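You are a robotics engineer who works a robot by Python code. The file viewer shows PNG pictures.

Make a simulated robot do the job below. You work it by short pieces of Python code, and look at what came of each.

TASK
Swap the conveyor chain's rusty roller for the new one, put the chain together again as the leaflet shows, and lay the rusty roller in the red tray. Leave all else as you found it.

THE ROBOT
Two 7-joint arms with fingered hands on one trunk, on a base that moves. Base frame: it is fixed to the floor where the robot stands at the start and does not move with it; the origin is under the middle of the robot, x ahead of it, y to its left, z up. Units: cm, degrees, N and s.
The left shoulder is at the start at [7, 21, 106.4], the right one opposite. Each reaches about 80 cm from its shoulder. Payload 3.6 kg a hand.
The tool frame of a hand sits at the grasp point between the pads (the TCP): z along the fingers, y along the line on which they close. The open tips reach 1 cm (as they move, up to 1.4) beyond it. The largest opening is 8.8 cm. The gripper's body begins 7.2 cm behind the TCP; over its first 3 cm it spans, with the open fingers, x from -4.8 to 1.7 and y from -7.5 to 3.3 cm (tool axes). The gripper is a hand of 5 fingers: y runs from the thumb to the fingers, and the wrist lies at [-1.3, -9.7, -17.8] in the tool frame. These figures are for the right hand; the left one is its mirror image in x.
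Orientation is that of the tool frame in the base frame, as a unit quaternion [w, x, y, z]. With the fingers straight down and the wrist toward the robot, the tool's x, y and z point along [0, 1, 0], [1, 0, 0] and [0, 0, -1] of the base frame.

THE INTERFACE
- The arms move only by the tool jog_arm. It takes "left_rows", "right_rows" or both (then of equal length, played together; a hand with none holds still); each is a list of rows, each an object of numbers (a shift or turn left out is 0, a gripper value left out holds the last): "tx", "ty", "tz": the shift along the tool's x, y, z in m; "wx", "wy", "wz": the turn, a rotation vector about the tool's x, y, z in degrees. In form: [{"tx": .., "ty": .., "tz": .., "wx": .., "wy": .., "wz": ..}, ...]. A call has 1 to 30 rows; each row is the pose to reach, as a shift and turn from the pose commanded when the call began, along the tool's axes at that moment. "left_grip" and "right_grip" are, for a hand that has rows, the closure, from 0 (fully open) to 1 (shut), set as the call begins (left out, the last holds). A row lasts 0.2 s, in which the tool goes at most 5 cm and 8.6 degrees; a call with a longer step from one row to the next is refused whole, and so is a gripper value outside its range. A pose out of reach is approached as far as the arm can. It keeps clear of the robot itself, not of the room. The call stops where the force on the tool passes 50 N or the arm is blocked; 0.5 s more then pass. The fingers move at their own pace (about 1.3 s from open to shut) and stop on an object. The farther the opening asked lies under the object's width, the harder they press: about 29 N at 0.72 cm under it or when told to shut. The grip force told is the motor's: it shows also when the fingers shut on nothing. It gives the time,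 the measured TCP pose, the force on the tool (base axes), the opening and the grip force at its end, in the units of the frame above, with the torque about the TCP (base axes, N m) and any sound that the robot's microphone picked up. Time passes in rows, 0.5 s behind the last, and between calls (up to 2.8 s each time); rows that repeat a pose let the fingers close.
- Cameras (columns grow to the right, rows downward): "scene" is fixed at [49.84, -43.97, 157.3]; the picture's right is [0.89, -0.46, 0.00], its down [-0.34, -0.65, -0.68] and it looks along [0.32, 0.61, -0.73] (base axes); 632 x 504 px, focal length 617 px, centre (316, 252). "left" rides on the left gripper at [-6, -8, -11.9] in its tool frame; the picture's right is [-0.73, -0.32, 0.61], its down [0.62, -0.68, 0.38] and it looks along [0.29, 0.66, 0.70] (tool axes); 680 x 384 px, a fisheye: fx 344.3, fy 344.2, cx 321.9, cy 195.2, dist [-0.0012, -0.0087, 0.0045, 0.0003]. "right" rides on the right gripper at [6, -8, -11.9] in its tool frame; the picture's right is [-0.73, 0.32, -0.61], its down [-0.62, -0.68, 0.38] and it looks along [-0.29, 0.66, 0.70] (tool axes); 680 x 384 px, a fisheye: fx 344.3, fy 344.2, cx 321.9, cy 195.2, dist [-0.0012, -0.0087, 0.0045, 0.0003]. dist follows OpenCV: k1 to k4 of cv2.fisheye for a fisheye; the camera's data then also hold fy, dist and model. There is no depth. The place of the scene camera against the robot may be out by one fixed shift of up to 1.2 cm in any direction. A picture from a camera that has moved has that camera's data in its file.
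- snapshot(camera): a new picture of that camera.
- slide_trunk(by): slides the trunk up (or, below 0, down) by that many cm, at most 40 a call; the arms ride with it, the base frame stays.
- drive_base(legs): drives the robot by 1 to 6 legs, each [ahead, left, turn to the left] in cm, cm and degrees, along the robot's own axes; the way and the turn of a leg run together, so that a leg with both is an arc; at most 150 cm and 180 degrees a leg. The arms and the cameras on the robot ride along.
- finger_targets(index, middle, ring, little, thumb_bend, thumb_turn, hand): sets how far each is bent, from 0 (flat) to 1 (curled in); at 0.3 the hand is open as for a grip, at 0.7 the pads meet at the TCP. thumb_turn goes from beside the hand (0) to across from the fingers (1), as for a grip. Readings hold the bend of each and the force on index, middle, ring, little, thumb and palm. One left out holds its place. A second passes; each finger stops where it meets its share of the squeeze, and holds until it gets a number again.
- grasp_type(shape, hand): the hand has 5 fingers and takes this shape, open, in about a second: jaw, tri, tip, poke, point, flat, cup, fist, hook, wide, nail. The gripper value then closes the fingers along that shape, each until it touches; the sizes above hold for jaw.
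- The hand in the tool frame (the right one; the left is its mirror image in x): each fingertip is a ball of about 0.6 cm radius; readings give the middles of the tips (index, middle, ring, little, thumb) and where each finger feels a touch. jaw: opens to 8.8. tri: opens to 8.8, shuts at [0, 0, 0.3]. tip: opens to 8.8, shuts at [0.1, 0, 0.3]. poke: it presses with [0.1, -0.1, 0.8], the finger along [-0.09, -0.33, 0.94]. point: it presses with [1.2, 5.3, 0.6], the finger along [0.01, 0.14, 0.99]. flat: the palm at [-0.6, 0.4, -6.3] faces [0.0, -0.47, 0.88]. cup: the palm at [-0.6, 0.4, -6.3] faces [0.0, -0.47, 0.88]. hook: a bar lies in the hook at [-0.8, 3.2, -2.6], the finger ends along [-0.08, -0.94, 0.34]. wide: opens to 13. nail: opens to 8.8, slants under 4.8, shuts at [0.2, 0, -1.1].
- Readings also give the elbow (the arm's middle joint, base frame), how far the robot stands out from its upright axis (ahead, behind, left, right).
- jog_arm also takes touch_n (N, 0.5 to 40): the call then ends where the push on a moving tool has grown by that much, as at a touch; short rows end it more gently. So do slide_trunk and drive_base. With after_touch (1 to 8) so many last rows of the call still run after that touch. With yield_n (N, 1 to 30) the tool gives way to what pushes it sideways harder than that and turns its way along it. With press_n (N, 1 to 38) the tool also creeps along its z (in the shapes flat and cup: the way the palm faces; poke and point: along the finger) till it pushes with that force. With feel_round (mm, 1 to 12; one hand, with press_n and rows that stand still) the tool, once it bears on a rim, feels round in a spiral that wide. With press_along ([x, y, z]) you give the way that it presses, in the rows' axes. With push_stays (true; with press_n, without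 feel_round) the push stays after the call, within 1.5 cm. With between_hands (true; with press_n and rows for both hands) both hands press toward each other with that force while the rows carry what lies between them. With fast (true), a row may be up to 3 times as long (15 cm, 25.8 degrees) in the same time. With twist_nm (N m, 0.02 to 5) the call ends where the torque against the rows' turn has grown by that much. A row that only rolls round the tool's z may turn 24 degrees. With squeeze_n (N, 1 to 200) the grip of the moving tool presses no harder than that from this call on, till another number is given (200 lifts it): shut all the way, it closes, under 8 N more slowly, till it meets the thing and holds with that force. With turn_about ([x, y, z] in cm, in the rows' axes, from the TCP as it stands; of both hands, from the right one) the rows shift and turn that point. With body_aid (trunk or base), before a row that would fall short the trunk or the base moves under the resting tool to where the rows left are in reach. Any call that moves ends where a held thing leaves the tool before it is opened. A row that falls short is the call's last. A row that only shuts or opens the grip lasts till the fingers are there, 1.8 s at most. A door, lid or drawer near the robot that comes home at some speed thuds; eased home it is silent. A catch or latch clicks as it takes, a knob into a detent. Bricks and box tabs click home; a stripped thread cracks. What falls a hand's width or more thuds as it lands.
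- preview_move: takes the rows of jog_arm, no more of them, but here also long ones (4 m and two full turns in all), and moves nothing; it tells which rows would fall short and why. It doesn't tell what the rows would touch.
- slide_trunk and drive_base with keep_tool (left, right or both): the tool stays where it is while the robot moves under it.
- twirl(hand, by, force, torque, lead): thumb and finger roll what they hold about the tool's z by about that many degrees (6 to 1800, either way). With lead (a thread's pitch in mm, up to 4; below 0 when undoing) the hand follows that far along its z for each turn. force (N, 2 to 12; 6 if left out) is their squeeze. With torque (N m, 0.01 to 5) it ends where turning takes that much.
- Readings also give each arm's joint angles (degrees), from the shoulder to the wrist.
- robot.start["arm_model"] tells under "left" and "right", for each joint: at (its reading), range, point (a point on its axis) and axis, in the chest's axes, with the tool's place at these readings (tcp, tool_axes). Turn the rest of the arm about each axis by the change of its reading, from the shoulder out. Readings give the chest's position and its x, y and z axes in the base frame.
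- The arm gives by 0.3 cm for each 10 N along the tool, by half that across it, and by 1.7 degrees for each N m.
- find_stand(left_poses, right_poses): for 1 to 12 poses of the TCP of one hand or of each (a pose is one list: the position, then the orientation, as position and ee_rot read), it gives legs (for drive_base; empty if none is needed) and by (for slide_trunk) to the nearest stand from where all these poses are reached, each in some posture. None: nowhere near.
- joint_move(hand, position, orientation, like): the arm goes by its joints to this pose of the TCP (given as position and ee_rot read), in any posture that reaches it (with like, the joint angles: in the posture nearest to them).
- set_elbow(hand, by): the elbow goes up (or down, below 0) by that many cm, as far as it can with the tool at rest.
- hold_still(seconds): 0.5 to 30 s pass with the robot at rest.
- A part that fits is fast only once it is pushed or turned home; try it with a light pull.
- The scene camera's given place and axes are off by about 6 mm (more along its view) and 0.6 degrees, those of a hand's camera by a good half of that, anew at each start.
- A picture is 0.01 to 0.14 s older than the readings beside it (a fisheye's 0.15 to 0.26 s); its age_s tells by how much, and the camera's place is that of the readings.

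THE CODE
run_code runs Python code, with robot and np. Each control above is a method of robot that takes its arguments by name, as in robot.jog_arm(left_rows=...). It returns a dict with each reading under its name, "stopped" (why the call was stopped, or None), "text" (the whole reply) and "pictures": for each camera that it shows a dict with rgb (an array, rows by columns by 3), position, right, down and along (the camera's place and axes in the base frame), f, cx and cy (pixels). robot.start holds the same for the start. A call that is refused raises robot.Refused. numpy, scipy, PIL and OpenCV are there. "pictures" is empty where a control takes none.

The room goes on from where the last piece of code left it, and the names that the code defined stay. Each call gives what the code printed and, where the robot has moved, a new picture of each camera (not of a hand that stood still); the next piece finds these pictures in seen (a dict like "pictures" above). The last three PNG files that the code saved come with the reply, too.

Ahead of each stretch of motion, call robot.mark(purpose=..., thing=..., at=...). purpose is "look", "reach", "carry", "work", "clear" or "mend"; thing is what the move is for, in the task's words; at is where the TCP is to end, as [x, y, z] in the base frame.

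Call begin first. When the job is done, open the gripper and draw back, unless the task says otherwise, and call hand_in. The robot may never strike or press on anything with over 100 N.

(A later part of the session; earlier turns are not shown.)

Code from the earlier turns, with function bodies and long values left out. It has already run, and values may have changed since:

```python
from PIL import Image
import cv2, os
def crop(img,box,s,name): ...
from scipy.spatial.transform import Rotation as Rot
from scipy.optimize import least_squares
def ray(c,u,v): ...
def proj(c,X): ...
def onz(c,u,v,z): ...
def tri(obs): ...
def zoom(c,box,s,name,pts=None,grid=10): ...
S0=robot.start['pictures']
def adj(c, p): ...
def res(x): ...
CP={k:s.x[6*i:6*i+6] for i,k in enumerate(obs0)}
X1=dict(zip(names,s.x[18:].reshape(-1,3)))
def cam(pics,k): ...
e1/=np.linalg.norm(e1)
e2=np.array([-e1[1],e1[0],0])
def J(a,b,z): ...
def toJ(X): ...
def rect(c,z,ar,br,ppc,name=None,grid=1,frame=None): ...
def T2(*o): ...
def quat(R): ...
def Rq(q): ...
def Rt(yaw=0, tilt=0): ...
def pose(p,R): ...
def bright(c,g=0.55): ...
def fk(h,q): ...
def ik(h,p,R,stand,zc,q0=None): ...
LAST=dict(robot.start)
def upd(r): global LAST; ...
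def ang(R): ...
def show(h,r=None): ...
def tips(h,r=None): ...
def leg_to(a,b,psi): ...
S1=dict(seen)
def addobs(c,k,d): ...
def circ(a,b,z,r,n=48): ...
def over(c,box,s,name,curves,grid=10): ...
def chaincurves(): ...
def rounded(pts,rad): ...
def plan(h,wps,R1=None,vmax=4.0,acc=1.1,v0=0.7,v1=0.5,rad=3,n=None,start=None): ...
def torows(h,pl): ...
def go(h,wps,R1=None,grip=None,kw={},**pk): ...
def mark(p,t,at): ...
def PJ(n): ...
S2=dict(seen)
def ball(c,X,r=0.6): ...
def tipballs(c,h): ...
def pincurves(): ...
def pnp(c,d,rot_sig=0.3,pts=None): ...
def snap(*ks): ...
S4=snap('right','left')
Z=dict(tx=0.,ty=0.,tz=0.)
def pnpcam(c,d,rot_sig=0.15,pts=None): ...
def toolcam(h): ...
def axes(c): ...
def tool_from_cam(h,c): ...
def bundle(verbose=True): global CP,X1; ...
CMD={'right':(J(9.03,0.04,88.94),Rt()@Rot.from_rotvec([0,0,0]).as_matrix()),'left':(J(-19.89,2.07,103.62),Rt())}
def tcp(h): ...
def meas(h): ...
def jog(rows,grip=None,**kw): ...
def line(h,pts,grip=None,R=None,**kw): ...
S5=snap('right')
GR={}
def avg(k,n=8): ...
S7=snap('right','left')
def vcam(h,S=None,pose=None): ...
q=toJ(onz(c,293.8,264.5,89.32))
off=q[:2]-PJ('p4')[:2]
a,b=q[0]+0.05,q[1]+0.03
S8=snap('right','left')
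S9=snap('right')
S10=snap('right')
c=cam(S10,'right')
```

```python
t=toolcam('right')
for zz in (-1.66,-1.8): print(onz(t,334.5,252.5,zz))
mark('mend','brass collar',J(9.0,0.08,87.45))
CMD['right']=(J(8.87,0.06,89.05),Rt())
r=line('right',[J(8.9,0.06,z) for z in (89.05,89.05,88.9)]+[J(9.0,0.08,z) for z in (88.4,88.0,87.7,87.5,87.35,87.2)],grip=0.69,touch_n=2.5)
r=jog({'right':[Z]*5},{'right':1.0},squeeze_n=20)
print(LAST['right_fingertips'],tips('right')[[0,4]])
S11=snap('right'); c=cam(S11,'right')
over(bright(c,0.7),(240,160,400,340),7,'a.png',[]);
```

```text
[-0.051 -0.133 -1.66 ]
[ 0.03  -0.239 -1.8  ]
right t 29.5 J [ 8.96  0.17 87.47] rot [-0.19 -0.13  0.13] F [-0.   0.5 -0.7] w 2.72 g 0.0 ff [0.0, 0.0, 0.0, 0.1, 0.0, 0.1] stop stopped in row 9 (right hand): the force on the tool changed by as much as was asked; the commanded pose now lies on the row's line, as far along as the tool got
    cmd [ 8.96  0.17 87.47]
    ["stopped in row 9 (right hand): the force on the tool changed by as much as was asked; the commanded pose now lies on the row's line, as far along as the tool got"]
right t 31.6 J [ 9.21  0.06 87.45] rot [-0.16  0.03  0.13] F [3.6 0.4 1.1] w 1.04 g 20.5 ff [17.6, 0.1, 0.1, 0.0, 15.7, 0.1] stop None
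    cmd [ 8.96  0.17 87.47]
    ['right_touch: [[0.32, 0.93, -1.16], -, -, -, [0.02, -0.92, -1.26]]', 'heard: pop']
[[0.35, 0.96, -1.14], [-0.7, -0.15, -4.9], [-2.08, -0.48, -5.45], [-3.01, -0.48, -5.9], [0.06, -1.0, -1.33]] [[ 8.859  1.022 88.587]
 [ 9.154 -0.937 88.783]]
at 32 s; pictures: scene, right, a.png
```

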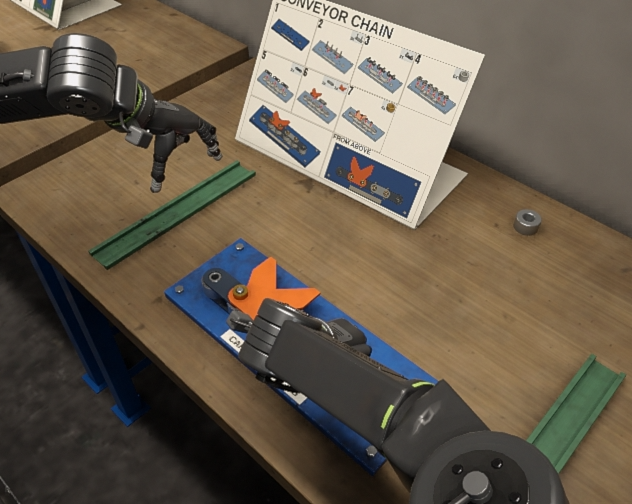

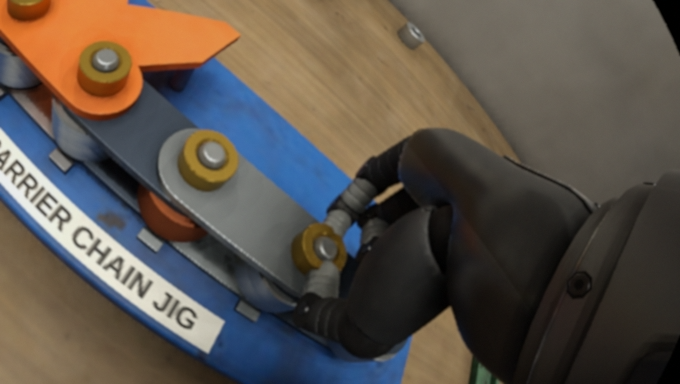

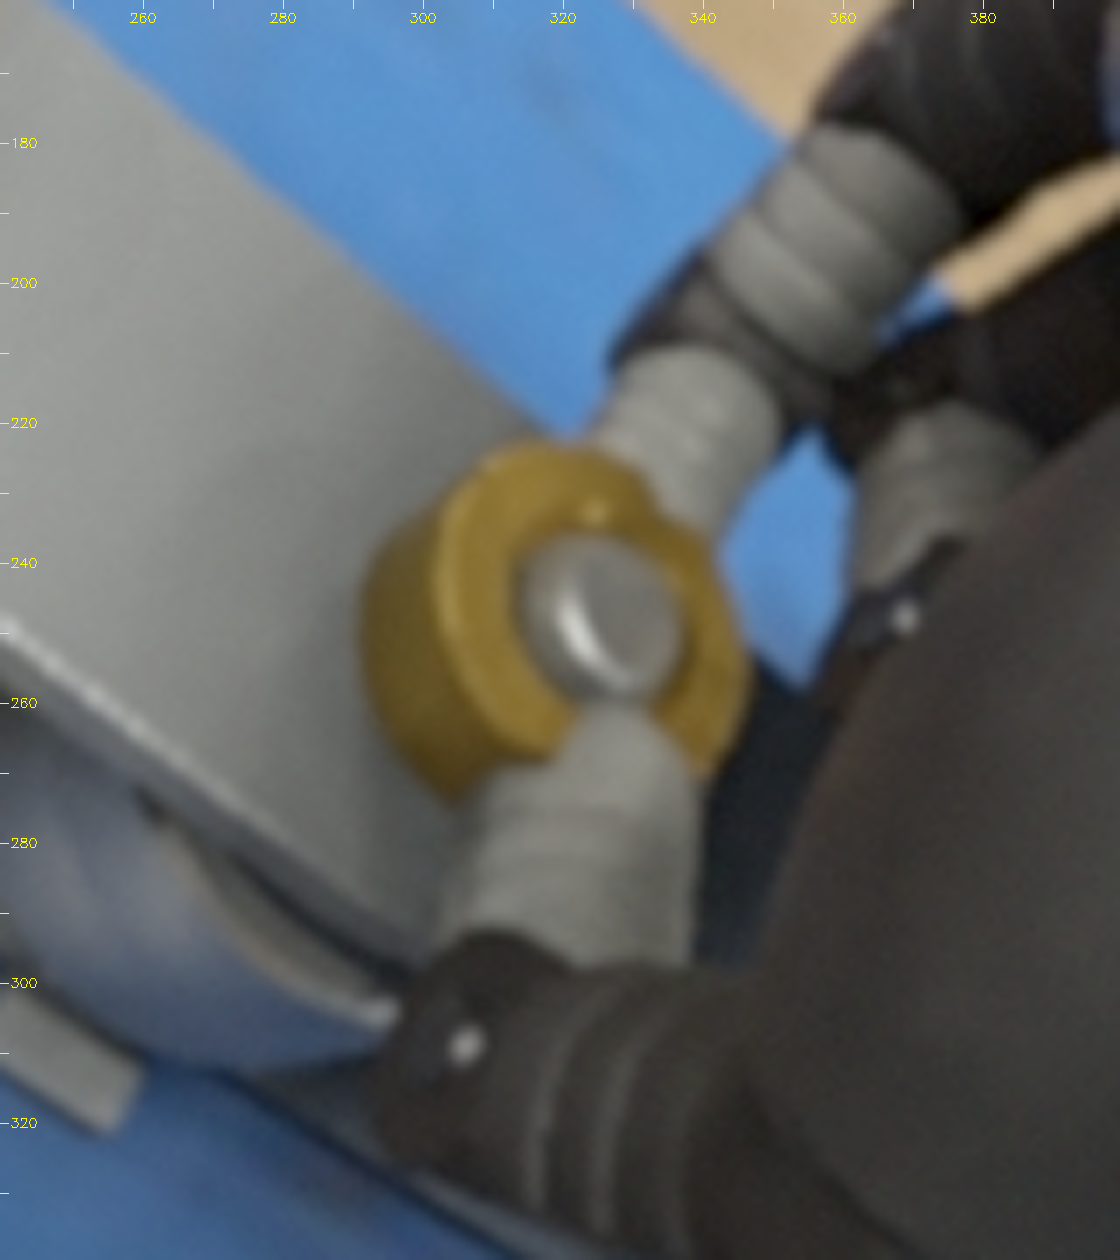

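```python
r=jog({'right':[Z]*3},{'right':1.0},squeeze_n=8)
print(LAST['right_fingertips'])
S12=snap('right')
mark('carry','brass collar',J(8.96,0.17,89.7))
r=line('right',[J(8.96,0.17,87.47+d) for d in (0.15,0.35,0.5,0.5,0.5)])
print(LAST['right_fingertips'])
S13=snap('right')
ims=[zoom(bright(S['right'],0.7),(265,195,375,325),6,'tmp.jpg') for S in (S12,S13)]
Image.fromarray(np.hstack(ims)).save('b.png')
```

```text
right t 32.5 J [ 9.21  0.08 87.48] rot [-0.16  0.03  0.13] F [3.1 1.1 2.4] w 1.1 g 7.9 ff [8.7, 0.0, 0.1, 0.0, 6.3, 0.0] stop None
    cmd [ 8.96  0.17 87.47]
    ['right_touch: [[0.3, 0.89, -0.97], -, -, -, [0.23, -1.07, -1.22]]']
[[0.37, 1.06, -1.14], [-0.7, -0.15, -4.9], [-2.12, -0.3, -5.67], [-3.11, -0.49, -5.86], [0.17, -1.18, -1.22]]
right t 33.6 J [ 9.25  0.07 87.71] rot [-0.16  0.03 -0.03] F [ 4.2  1.1 -2.3] w 1.09 g 8.2 ff [7.6, 0.0, 0.1, 0.0, 6.2, 0.0] stop None
    cmd [ 8.96  0.17 87.97]
    ['right_touch: [[0.25, 0.91, -1.02], -, -, -, [0.26, -1.04, -1.11]]']
[[0.22, 1.03, -0.95], [-0.7, -0.15, -4.9], [-2.12, -0.3, -5.67], [-3.11, -0.49, -5.86], [0.17, -1.18, -1.22]]
at 34 s; pictures: scene, right, b.png
```

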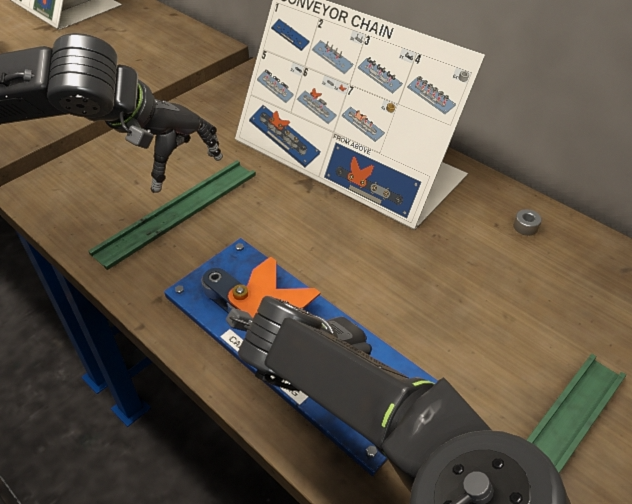

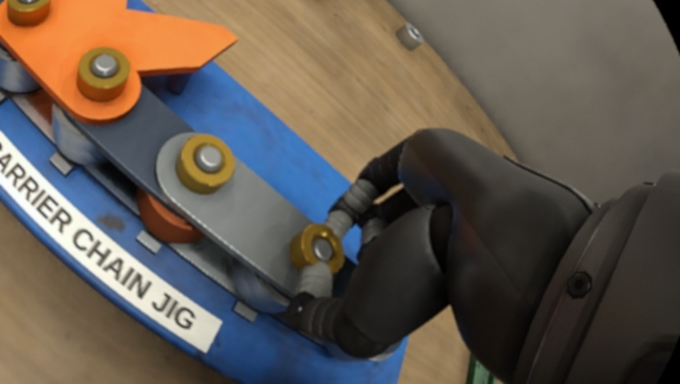

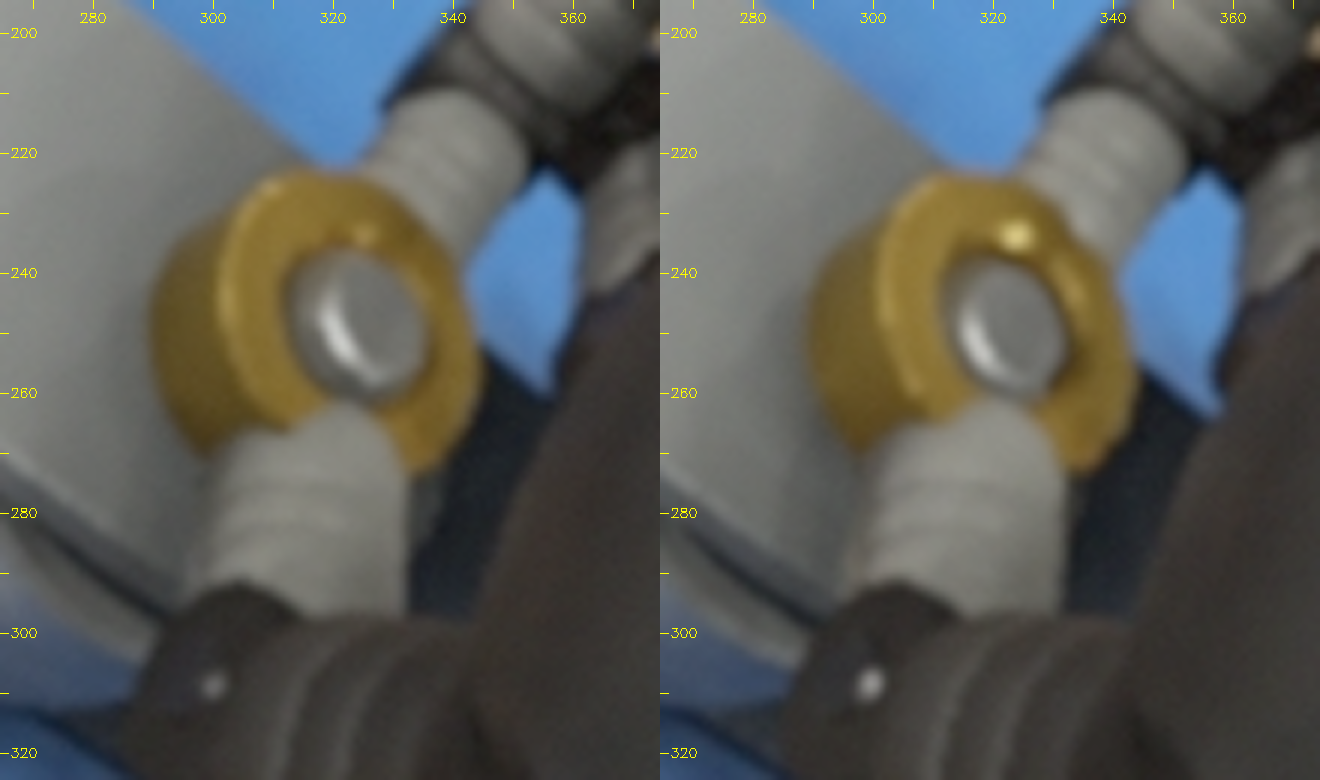

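```python
r=line('right',[J(9.2,0.22,87.97),J(9.27,0.23,88.2),J(9.27,0.23,88.6),J(9.27,0.23,89.2),J(9.27,0.23,89.8)],touch_n=8)
print(LAST['right_fingertips'])
S14=snap('right')
zoom(bright(S14['right'],0.7),(245,185,395,335),7,'a.png');
```

```text
right t 39.0 J [ 9.24  0.04 89.79] rot [-0.03 -0.16  0.06] F [-0.8  0.5 -0.1] w 1.21 g 3.4 ff [2.6, 0.1, 0.0, 0.0, 2.7, 0.0] stop None
    cmd [ 9.27  0.23 89.8 ]
    ['right_touch: [[0.37, 0.82, -1.03], -, -, -, [0.34, -1.13, -1.13]]']
[[0.29, 1.01, -1.07], [-0.71, -0.3, -4.71], [-2.1, -0.33, -5.23], [-3.04, -0.56, -5.71], [0.17, -1.26, -1.18]]
at 39 s; pictures: scene, right, a.png
```

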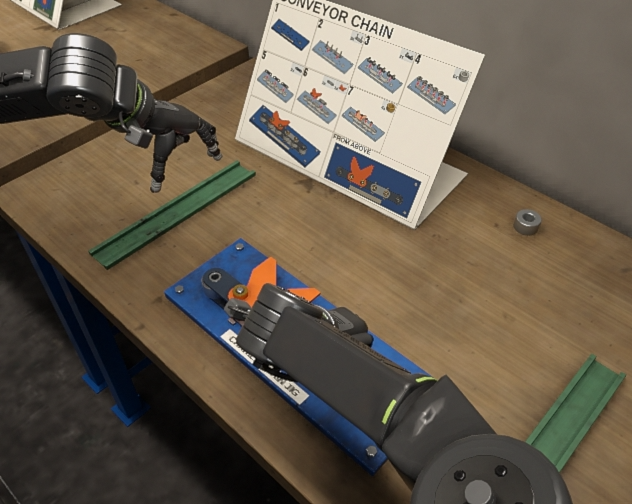

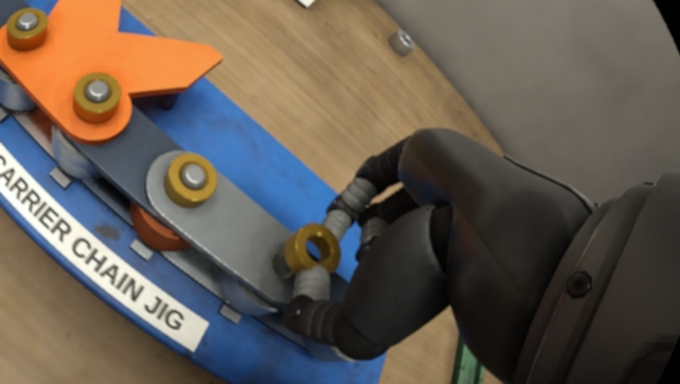

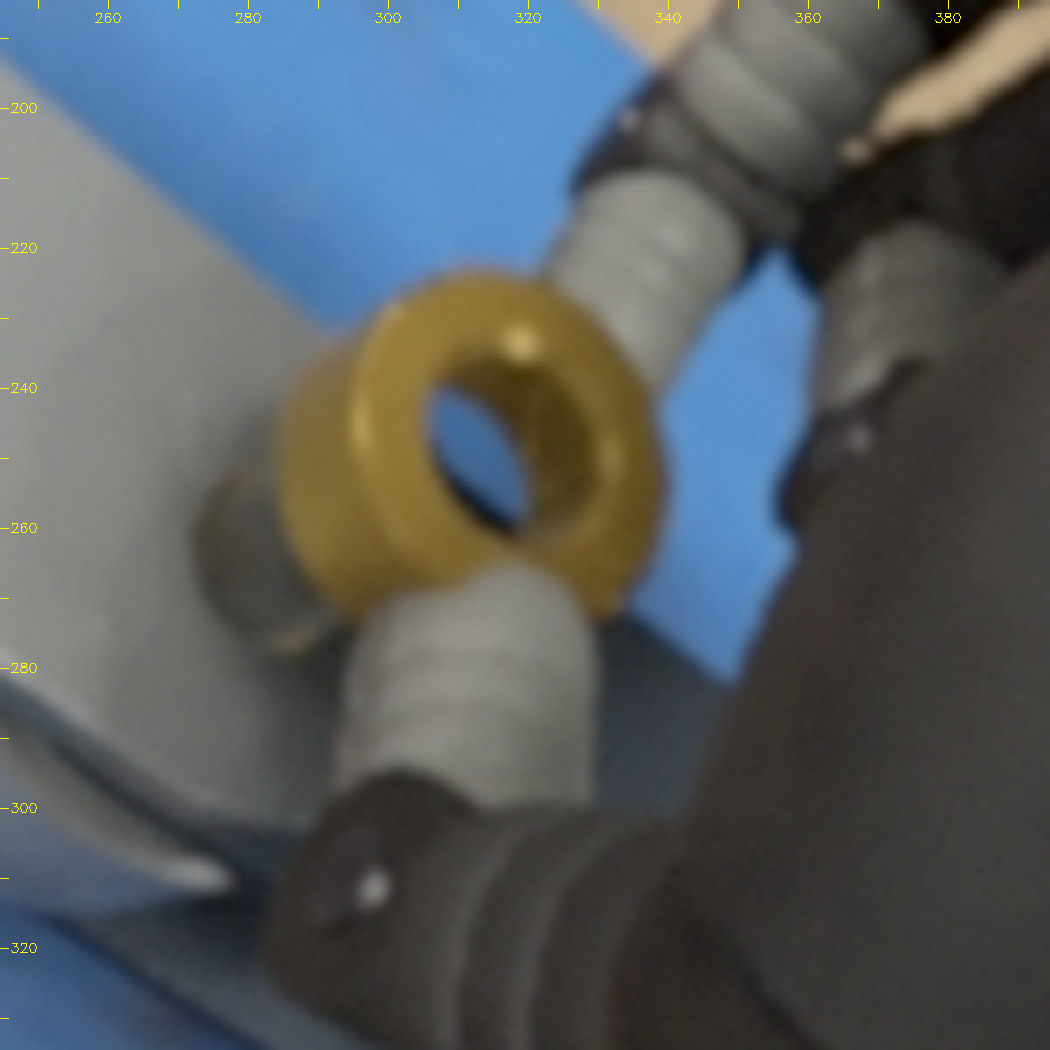

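```python
mark('carry','brass collar',J(11,16,81.7))
r=go('right',[J(9.6,2,91),J(11,16,89),J(11,16,83.2)],rad=[1.5,5],vmax=2.5,acc=0.5)
if not r['stopped']:
    r=line('right',[J(11,16,z) for z in (82.7,82.3,82.0,81.8,81.6,81.4,81.2,81.0)],touch_n=2.5)
print(LAST['right_fingertips'])
S15=snap('right')
zoom(bright(S15['right'],0.7),(245,185,395,335),7,'a.png');
```

```text
right t 41.8 J [11.28 15.86 83.14] rot [-0.03 -0.16  0.06] F [-0.8  0.8 -0.4] w 1.04 g 3.6 ff [3.1, 0.0, 0.0, 0.0, 3.3, 0.1] stop None
    cmd [11.  16.  83.2]
    ['right_touch: [[0.29, 0.72, -1.1], -, -, -, [0.33, -1.1, -1.12]]']
right t 43.9 J [11.05 15.97 81.41] rot [-0.03 -0.16  0.06] F [ 0.5 -1.2 -0.2] w 1.06 g 4.0 ff [3.6, 0.0, 0.0, 0.0, 3.8, 0.1] stop stopped in row 8 (right hand): the force on the tool changed by as much as was asked; the commanded pose now lies on the row's line, as far along as the tool got
    cmd [11.05 15.97 81.41]
    ['right_touch: [[0.27, 0.82, -1.03], -, -, -, [0.25, -1.09, -1.14]]', "stopped in row 8 (right hand): the force on the tool changed by as much as was asked; the commanded pose now lies on the row's line, as far along as the tool got"]
[[0.29, 1.01, -1.07], [-0.75, -0.28, -4.61], [-2.06, -0.5, -5.18], [-3.04, -0.56, -5.71], [0.13, -1.35, -1.16]]
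at 44 s; pictures: scene, right, a.png
```

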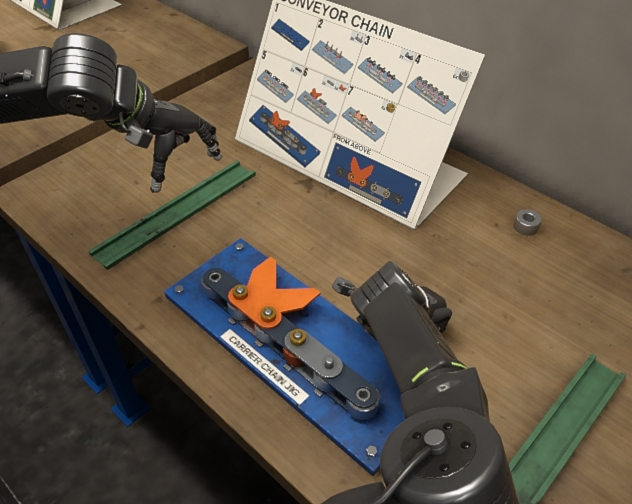

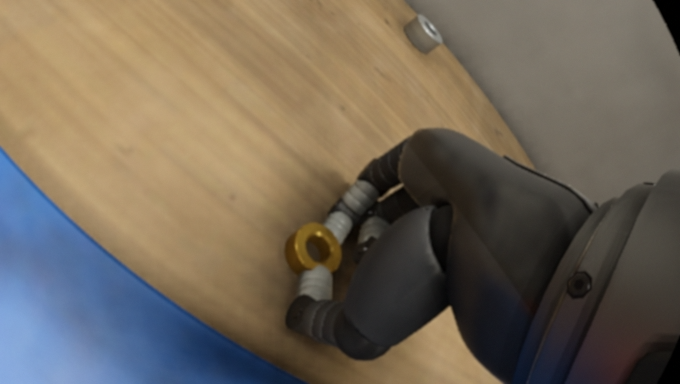

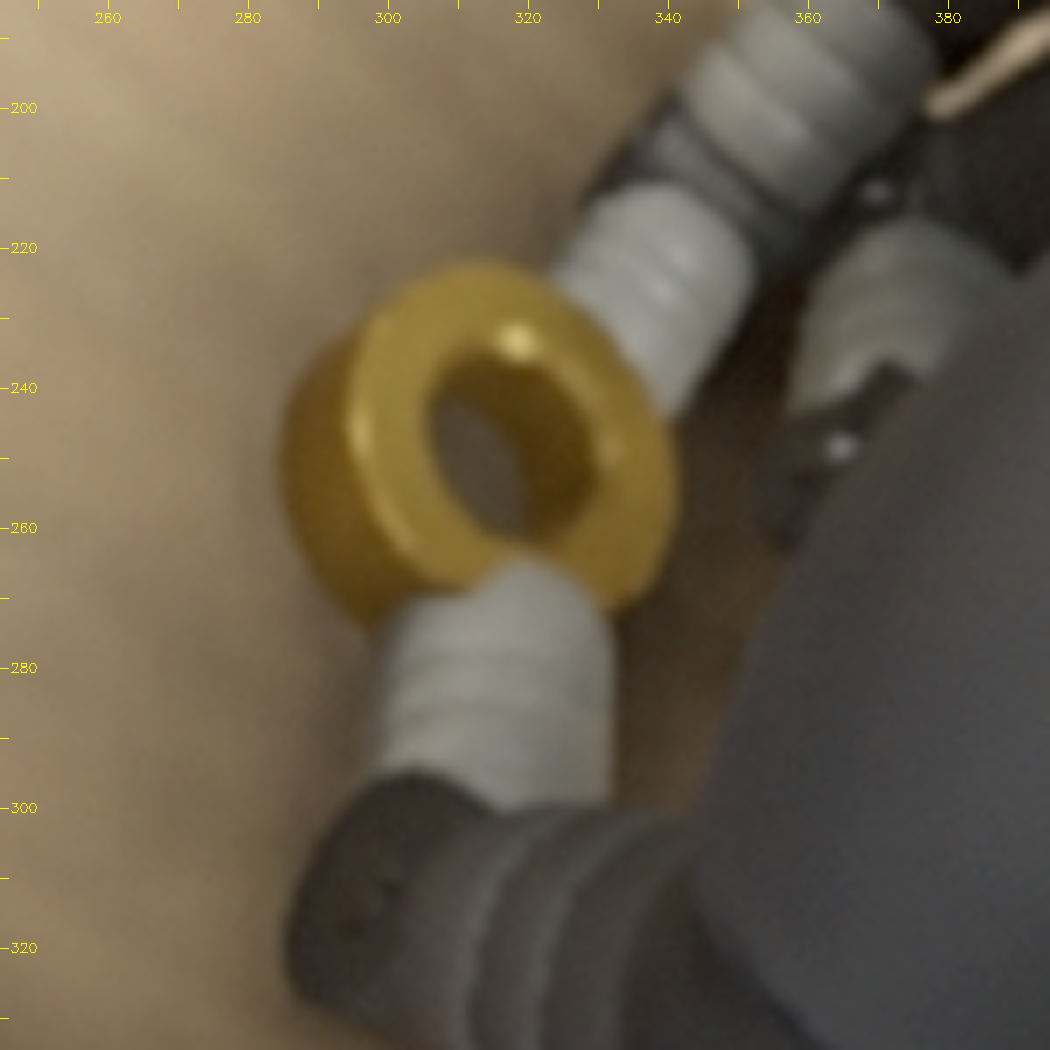

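```python
mark('clear','brass collar',J(11.05,15.97,83))
r=jog({'right':[Z]},{'right':0.67})
S16=snap('right'); P16=CMD['right']
a,b,z=PJ('p3')
mark('reach','brass collar',J(a+0.15,b+0.1,87.5))
r=go('right',[J(11.05,15.97,90.5),J(a+0.15,b+0.1,93),J(a+0.15,b+0.1,89.6)],rad=[5,3])
r=upd(robot.hold_still(seconds=0.5))
S17=snap('right')
ims=[zoom(bright(S16['right'],0.7),(265,195,375,325),6,'tmp.jpg'), over(bright(vcam('right',S17),0.7),(245,195,355,325),6,None,pincurves())]
Image.fromarray(np.hstack(ims)).save('b.png')
```

```text
right t 45.6 J [11.16 15.87 81.58] rot [0.   0.   0.06] F [-1.1  0.4  2.6] w 3.04 g 0.1 ff [2.5, 0.0, 0.0, 0.1, 0.1, 0.0] stop None
    cmd [11.05 15.97 81.41]
    ['right_touch: [[0.39, 1.85, -0.35], -, -, -, -]']
right t 48.1 J [ 3.14 -0.03 89.52] rot [-0.19 -0.13  0.06] F [-0.7  0.5 -0.2] w 2.94 g 0.1 ff [0.0, 0.0, 0.0, 0.0, 0.0, 0.0] stop None
    cmd [ 3.17  0.05 89.6 ]
at 49 s; pictures: scene, right, b.png
```

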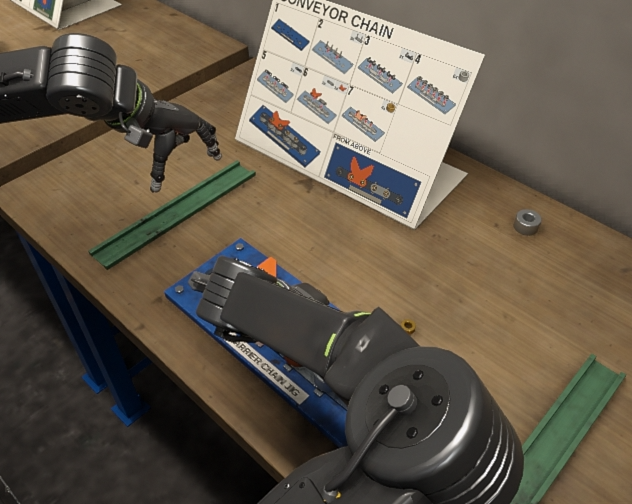

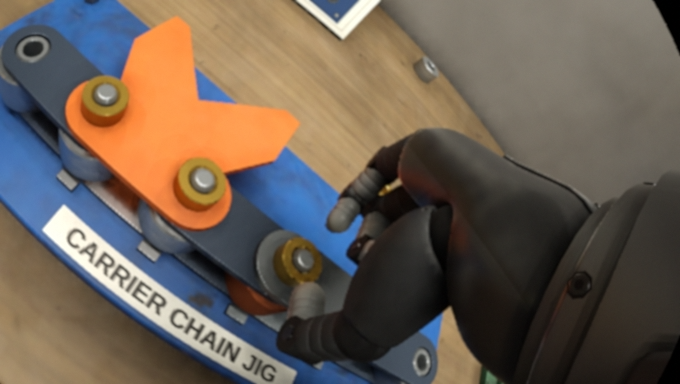

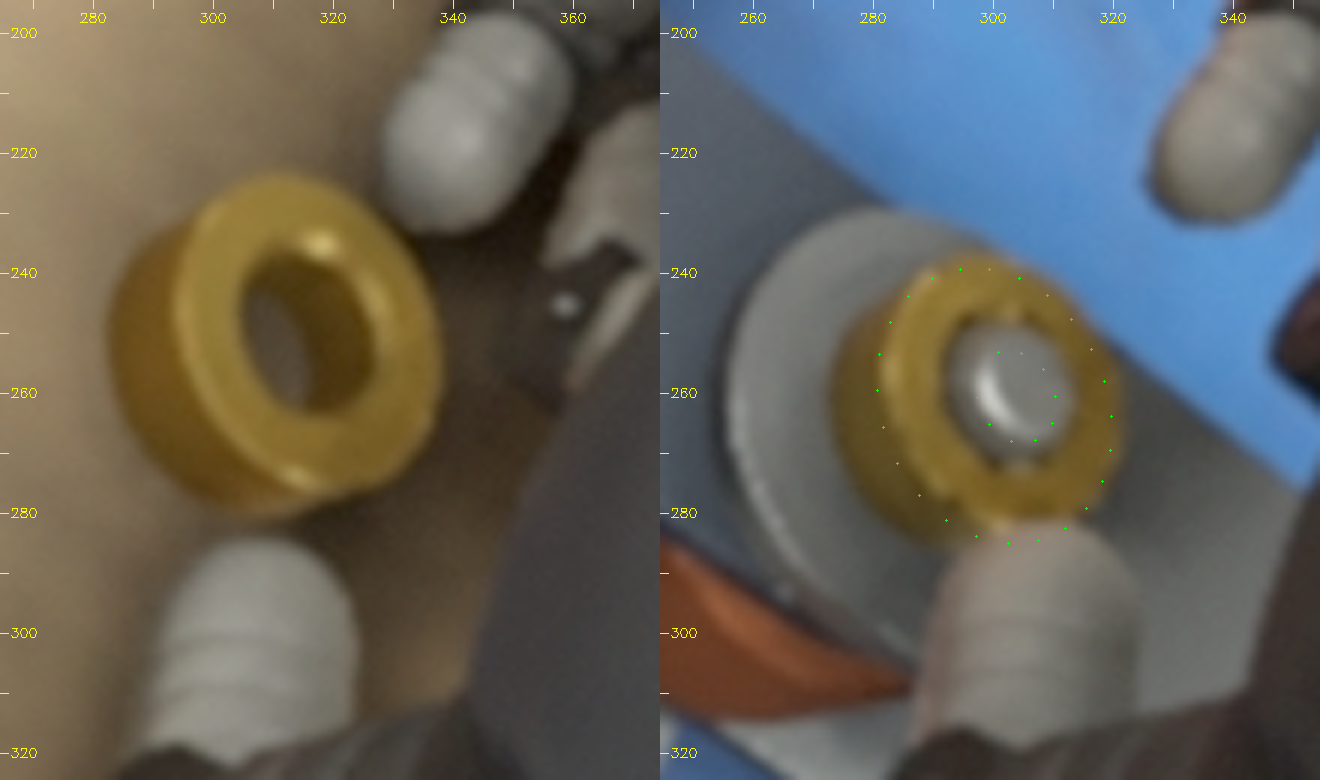

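```python
c=vcam('right',S17)
over(c,(0,0,320,240),4.4,'a.png',[[X1[n]] for n in X1])
rect(c,83.6,(-14,12),(-7,1),52,'b.png')
rect(cam(S0,'scene'),83.6,(-14,12),(-7,1),52,'c.png');
```

```text
at 49 s; pictures: a.png, b.png, c.png
```

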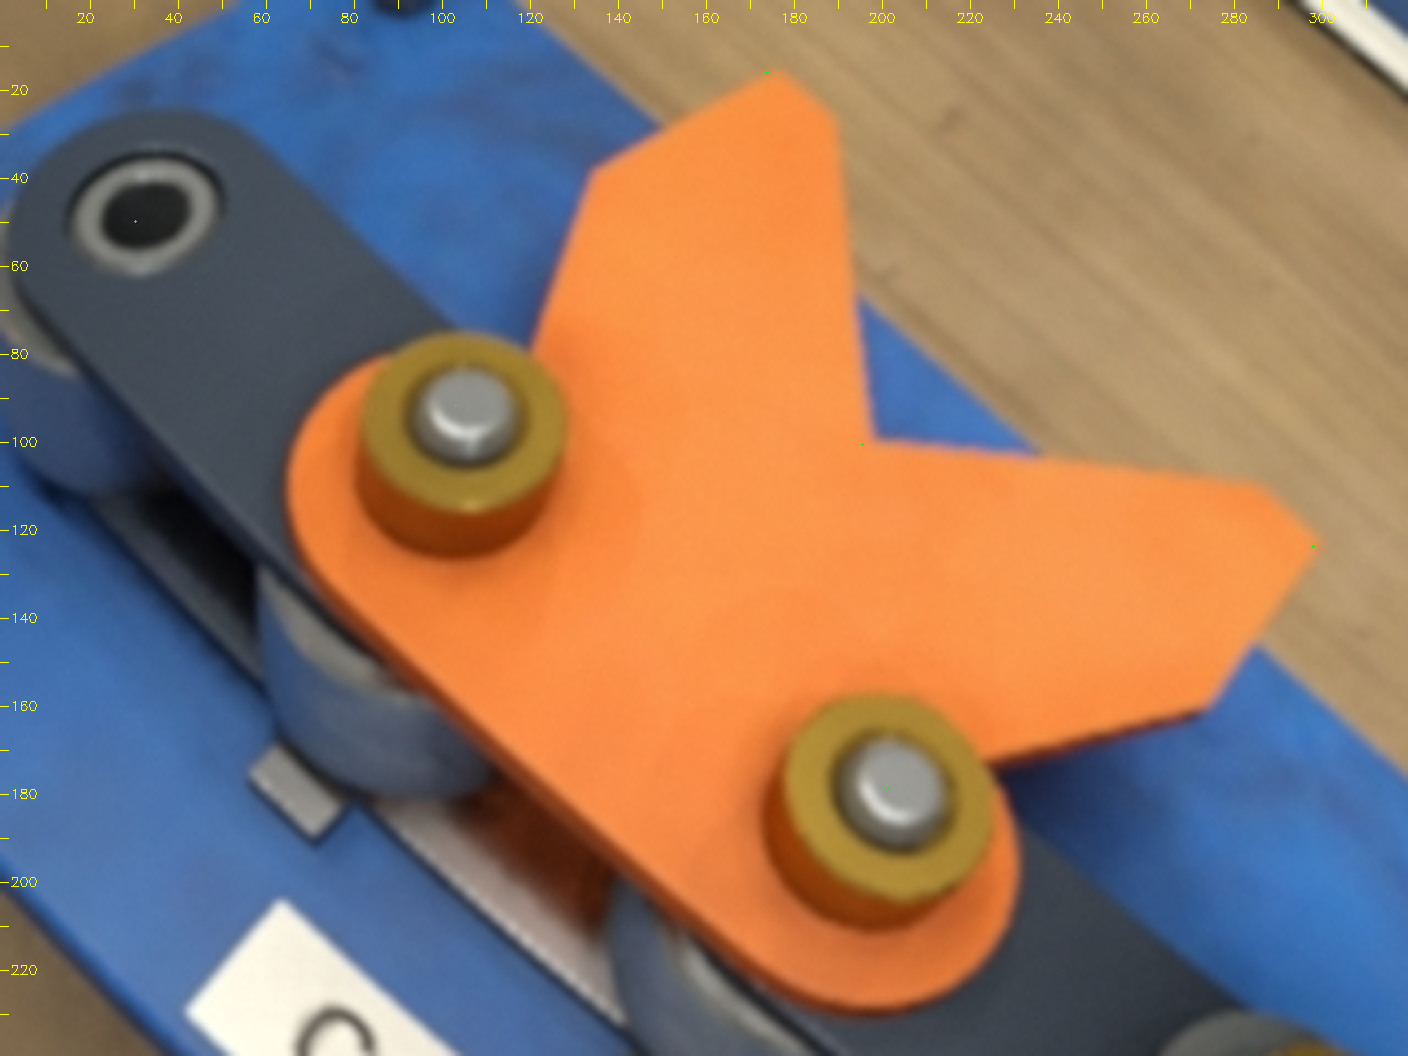

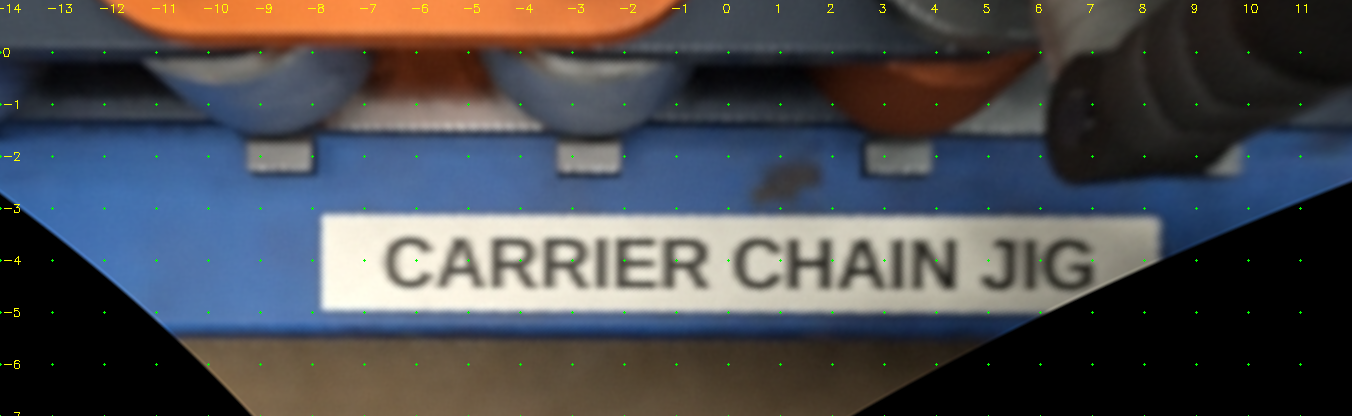

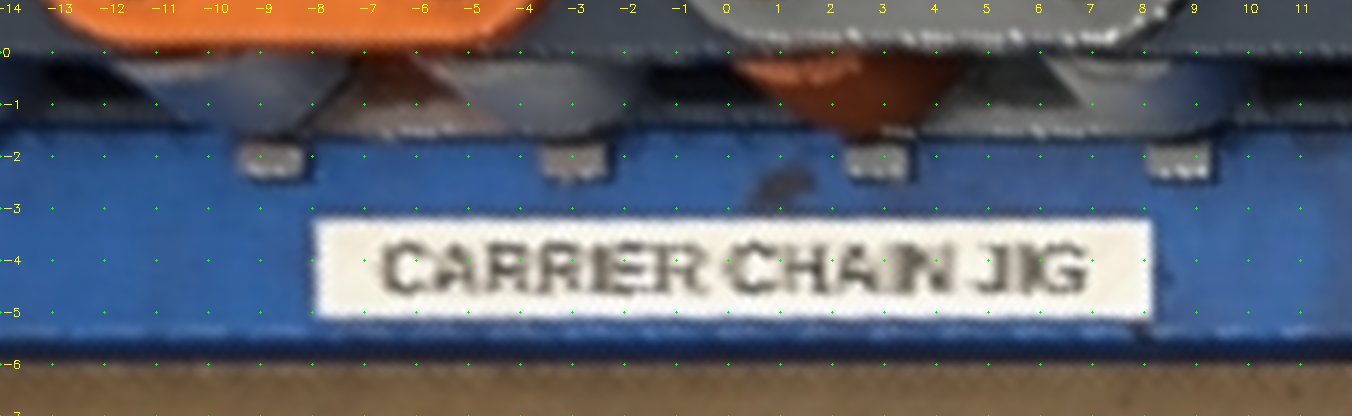

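```python
s_=4.4
d17=dict(b0=(146/s_-.5,216/s_-.5),p1=(466/s_-.5,400/s_-.5),p2=(899/s_-.5,779/s_-.5),p3=(305.5,257.8),notch=(874/s_-.5,439/s_-.5),tipR=(1322/s_-.5,541/s_-.5),tipL=(776/s_-.5,67/s_-.5))
R17=pnpcam(vcam('right',S17),d17)
def ortho(c,P,ra,rb,ppc=16):
    a=np.arange(-round(ra*ppc),round(ra*ppc)+1)/ppc; b=np.arange(-round(rb*ppc),round(rb*ppc)+1)/ppc
    A,B=np.meshgrid(a,b); X=P+A[...,None]*e1+B[...,None]*e2
    uv=proj(c,X).astype(np.float32); H,W=c['rgb'].shape[:2]
    ok=(uv[...,0].min()>0)&(uv[...,0].max()<W-1)&(uv[...,1].min()>0)&(uv[...,1].max()<H-1)&(((X-c['position'])@c['along']).min()>0)
    g=np.asarray(c['rgb'],np.float32).mean(2)
    return cv2.remap(g,uv[...,0],uv[...,1],cv2.INTER_LINEAR,borderMode=cv2.BORDER_REPLICATE),ok
FT={}
def addft(n,c,P,ra,rb):
    T,ok=ortho(c,P,ra,rb); FT[n]=(T,ra,rb); X1[n]=P.copy(); return ok
def match(c,n,sr=0.6,thr=0.8,ppc=16):
    T,ra,rb=FT[n]; P=X1[n]
    if not ortho(c,P,ra+0.1,rb+0.1)[1]: return None
    I,_=ortho(c,P,(round(ra*ppc)+round(sr*ppc))/ppc,(round(rb*ppc)+round(sr*ppc))/ppc)
    M=cv2.matchTemplate(cv2.GaussianBlur(I,(0,0),1.2),cv2.GaussianBlur(T,(0,0),1.2),cv2.TM_CCOEFF_NORMED)
    i,j=np.unravel_index(M.argmax(),M.shape)
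    if M[i,j]<thr or i in(0,M.shape[0]-1) or j in(0,M.shape[1]-1): return None
    di=0.5*(M[i-1,j]-M[i+1,j])/(M[i-1,j]-2*M[i,j]+M[i+1,j]); dj=0.5*(M[i,j-1]-M[i,j+1])/(M[i,j-1]-2*M[i,j]+M[i,j+1])
    o=round(sr*ppc); return proj(c,P+e1*(j+dj-o)/ppc+e2*(i+di-o)/ppc)
ref={}
for i,a in enumerate((-7.0,-4.5,-2,0.5,3,5.3)):
    n='L%d'%i; print(addft(n,R17,J(a,-4.05,83.6),1.25 if i<5 else 0.9,1.15 if i<5 else 0.8),end=' '); ref[n]=proj(R17,X1[n])
for i,a in enumerate((-8.54,-2.75,3.02)):
    n='K%d'%i; print(addft(n,R17,J(a,-2.2,83.95),0.85,0.45),end=' '); ref[n]=proj(R17,X1[n])
addobs(S17['right'],'right',{**d17,**ref})
V=[(S0['scene'],'scene'),(S0['right'],'right'),(S0['left'],'left'),(S1['left'],'left'),(S2['right'],'right'),(S4['right'],'right')]
for c,k in V:
    cc=adj(c,CP[k]); dd={n:match(cc,n) for n in FT}; dd={n:v for n,v in dd.items() if v is not None}
    print(k,{n:(v-proj(cc,X1[n])).round(1) for n,v in dd.items()}); addobs(c,k,dd)
bundle()
```

```text
pnp shift [-0.03 -0.13  0.  ] [-0.01  0.11 -0.02] res 0.46
True True True True True True True True True scene {'L0': array([ 0.1, -0.4]), 'L1': array([ 0.1, -0.4]), 'L2': array([ 0. , -0.6]), 'L3': array([ 0.2, -0.6]), 'L4': array([-0. , -0.7]), 'L5': array([ 0. , -0.7]), 'K0': array([-0. , -0.3]), 'K1': array([-0.5, -0.7]), 'K2': array([-0.8, -1.3])}
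right {'L0': array([ 0. , -0.8]), 'L1': array([ 0.1, -0.9]), 'L2': array([-0. , -0.9]), 'L3': array([-0.2, -1.1]), 'L4': array([-0.5, -1.1]), 'L5': array([-0.5, -1.1]), 'K0': array([-0.2, -0.8]), 'K1': array([-0.7, -1.2]), 'K2': array([-1.3, -1.8])}
left {'L0': array([-0.9, -0.7]), 'L1': array([-1. , -0.6]), 'L2': array([-1. , -0.5]), 'L3': array([-1. , -0.5]), 'L4': array([-1. , -0.3]), 'L5': array([-0.9, -0.4]), 'K0': array([ 0.2, -2.4]), 'K1': array([ 0.1, -2. ]), 'K2': array([-1.5, -0. ])}
left {'L0': array([ 0.8, -0.2]), 'L1': array([ 0.7, -0.2]), 'L2': array([ 0.4, -0. ]), 'L3': array([ 0.4, -0.1]), 'K0': array([ 1.4, -0.5]), 'K2': array([0.1, 0.5])}
right {'L1': array([ 0.5, -1.5]), 'L2': array([ 0.6, -1.4]), 'L3': array([ 0.8, -1.3]), 'L4': array([ 1. , -1.2]), 'L5': array([ 1. , -0.8]), 'K1': array([-0. , -1.8]), 'K2': array([-0.2, -2.5])}
right {'L2': array([-1. ,  0.9]), 'L3': array([-1.3,  0.5]), 'L4': array([-1.7,  0.4]), 'L5': array([-2.1,  0.5]), 'K1': array([-2.2,  0.8]), 'K2': array([-3.3, -0.9])}
cost 40.073172194026995 rms 0.21099996492554704 max 0.8294732380797711
[[-0.33  0.5   0.17  0.18  0.19  0.18]
 [ 0.11  0.03  0.16  0.02  0.26 -0.15]
 [-0.11 -0.04 -0.03 -0.08  0.22  0.05]
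 [ 0.01  0.02  0.04 -0.06  0.04  0.01]
 [ 0.04  0.02 -0.03  0.02  0.04  0.  ]
 [ 0.01 -0.02 -0.01 -0.01  0.01  0.02]
 [-0.05 -0.02  0.02 -0.03 -0.01  0.  ]
 [-0.15  0.07  0.03  0.    0.   -0.04]
 [ 0.13 -0.07 -0.12  0.06  0.02 -0.07]
 [ 0.02  0.01  0.08  0.01 -0.03  0.06]]
BL [-18.95   8.65  84.1 ]
BR [19.27  8.65 84.1 ]
FL [-18.96  -3.74  84.11]
FR [19.27 -3.71 84.11]
K0 [-8.42 -2.31 84.22]
K1 [-2.71 -2.34 84.29]
K2 [ 2.91 -2.27 84.22]
L0 [-6.94 -4.09 83.72]
L1 [-4.46 -4.08 83.73]
L2 [-1.98 -4.08 83.73]
L3 [ 0.51 -4.07 83.74]
L4 [ 2.98 -4.07 83.73]
L5 [ 5.27 -4.08 83.74]
b0 [-14.26  -0.01  87.43]
b5 [14.58 -0.01 87.43]
notch [-5.59  4.12 88.1 ]
p1 [-8.51 -0.04 89.34]
p2 [-2.73 -0.05 89.34]
p3 [ 3.03 -0.06 89.33]
p4 [ 8.82 -0.02 89.34]
tipL [-10.79   8.1   88.1 ]
tipR [-0.43  8.11 88.11]
at 49 s; pictures: none, as the robot has not moved
```

```python
def vfit(c,extra={},rot_sig=0.12,pos_sig=0.4,use=None,quiet=False):
    def mk(p):
        cc=dict(c); Rm=Rot.from_rotvec(np.radians(p[3:])).as_matrix(); cc['position']=c['position']+p[:3]
        for k in ('right','down','along'): cc[k]=Rm@c[k]
        return cc
    cc=c
    for it in range(2):
        d={n:match(cc,n) for n in FT if (n[0]=='L' if use is None else n[0] in use)}; d={n:v for n,v in d.items() if v is not None}; d.update(extra)
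        if not d: print('no features'); return c
        s=least_squares(lambda p:np.r_[np.concatenate([(proj(mk(p),X1[n])-uv)/0.3 for n,uv in d.items()]),p[3:]/rot_sig,p[:3]/pos_sig],np.zeros(6),loss='soft_l1')
        cc=mk(s.x)
    if not quiet: print('vfit',list(d),'shift',np.round([s.x[:3]@e1,s.x[:3]@e2,s.x[2]],2),s.x[3:].round(2),'res',np.abs(s.fun[:-6]*.3).max().round(2))
    return cc
def vtcp(h,S,extra={},pose=None,**k):
    c=vfit(vcam(h,S,pose),extra,**k); p,R=tool_from_cam(h,c); print('   visual TCP',toJ(p).round(2),ang(R)); return p,R,c
vtcp('right',S17); vtcp('right',S17,d17)
vtcp('right',S8,{'p4':(334.5,252)},pose=(J(8.87,0.1,87.5),Rt())); vtcp('right',S8,{},pose=(J(8.87,0.1,87.5),Rt()))
vtcp('right',S12,{'p4':(326.3,247.5)},pose=(J(9.2,0.1,87.5),Rt()))
vtcp('right',S14,{},pose=(J(9.27,0.23,89.8),Rt()))
vtcp('right',S5,{},pose=(J(8.84,0,89.18),Rt()));
```

```text
vfit ['L0', 'L1', 'L2', 'L3', 'L4', 'L5'] shift [-0.03 -0.19  0.02] [-0.    0.    0.02] res 0.11
   visual TCP [ 3.13 -0.13 89.62] [-0.   -0.    0.02]
vfit ['L0', 'L1', 'L2', 'L3', 'L4', 'L5', 'b0', 'p1', 'p2', 'p3', 'notch', 'tipR', 'tipL'] shift [-0.03 -0.15  0.03] [-0.02  0.12  0.02] res 0.33
   visual TCP [ 3.13 -0.12 89.62] [-0.12  0.01  0.02]
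vfit ['L2', 'L3', 'L4', 'L5', 'p4'] shift [-0.1  -0.04  0.16] [-0.25  0.03  0.16] res 1.19
   visual TCP [ 8.8   0.06 87.67] [-0.11 -0.23  0.16]
vfit ['L2', 'L3', 'L4', 'L5'] shift [-0.04 -0.07  0.11] [-0.01 -0.    0.04] res 0.08
   visual TCP [ 8.82  0.04 87.61] [-0.   -0.01  0.04]
vfit ['L2', 'L3', 'L4', 'L5', 'p4'] shift [-0.08 -0.    0.24] [-0.33  0.01  0.18] res 0.87
   visual TCP [ 9.16  0.09 87.76] [-0.11 -0.31  0.18]
vfit ['L2', 'L3', 'L4', 'L5'] shift [-0.02 -0.17 -0.25] [-0.01  0.    0.04] res 0.1
   visual TCP [ 9.25  0.06 89.55] [-0.01 -0.01  0.04]
vfit ['L2', 'L3', 'L4', 'L5'] shift [ 0.02 -0.01 -0.04] [-0.01 -0.    0.05] res 0.1
   visual TCP [ 8.85 -0.   89.14] [-0.   -0.01  0.05]
at 49 s; pictures: none, as the robot has not moved
```

```python
CMD['right']=(J(3.13,-0.12,89.62),Rt())
a,b=3.18,0.02
r=line('right',[J(a,b,z) for z in (89.0,88.5,88.1,87.85,87.7,87.55,87.4)],grip=0.70,touch_n=2.5)
r=jog({'right':[Z]*4},{'right':1.0},squeeze_n=12)
print(LAST['right_fingertips'])
S18=snap('right'); vtcp('right',S18)
p=CMD['right'][0]
mark('work','brass collar',p+[0,0,0.6])
r=line('right',[p+[0,0,d] for d in (0.2,0.4,0.6,0.6)])
print(LAST['right_fingertips'])
S19=snap('right'); vtcp('right',S19)
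ims=[zoom(bright(S['right'],0.7),(265,195,375,325),6,'tmp.jpg') for S in (S18,S19)]
Image.fromarray(np.hstack(ims)).save('b.png')
```

```text
right t 50.8 J [ 3.11  0.13 87.52] rot [-0.19 -0.13  0.06] F [-1.   1.3  0.5] w 2.79 g 0.0 ff [1.3, 0.1, 0.0, 0.0, 0.0, 0.1] stop None
    cmd [ 3.18  0.02 87.4 ]
    ['right_touch: [[0.37, 1.65, -0.49], -, -, -, -]']
right t 52.8 J [ 3.2   0.17 87.66] rot [-0.25 -0.04  0.06] F [1.1 1.6 0.3] w 1.7 g 8.7 ff [8.2, 0.0, 0.0, 0.1, 5.3, 0.0] stop None
    cmd [ 3.18  0.02 87.4 ]
    ['right_touch: [[0.37, 1.21, -0.97], -, -, -, [0.31, -1.11, -1.21]]']
[[0.2, 1.37, -0.96], [-0.77, -0.17, -4.96], [-2.09, -0.48, -5.36], [-3.14, -0.42, -5.9], [0.27, -1.63, -1.17]]
vfit ['L0', 'L1', 'L2', 'L3', 'L4'] shift [0.02 0.08 0.21] [ 0.01 -0.    0.  ] res 0.06
   visual TCP [ 3.2   0.1  87.61] [0.   0.01 0.  ]
right t 54.1 J [ 3.22  0.19 87.71] rot [-0.28 -0.2   0.06] F [ 1.4  0.4 -6.6] w 1.57 g 12.2 ff [9.7, 0.0, 0.1, 0.1, 9.4, 0.0] stop None
    cmd [ 3.18  0.02 88.  ]
    ['right_touch: [[0.27, 0.97, -0.91], -, -, -, [0.31, -1.17, -1.03]]']
[[0.2, 1.37, -0.96], [-0.77, -0.17, -4.96], [-2.03, -0.44, -5.49], [-3.14, -0.42, -5.9], [0.22, -1.63, -1.09]]
vfit ['L0', 'L1', 'L2', 'L3', 'L4'] shift [ 0.06  0.12 -0.15] [ 0. -0.  0.] res 0.05
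   visual TCP [ 3.24  0.14 87.85] [0. 0. 0.]
at 54 s; pictures: scene, right, b.png
```

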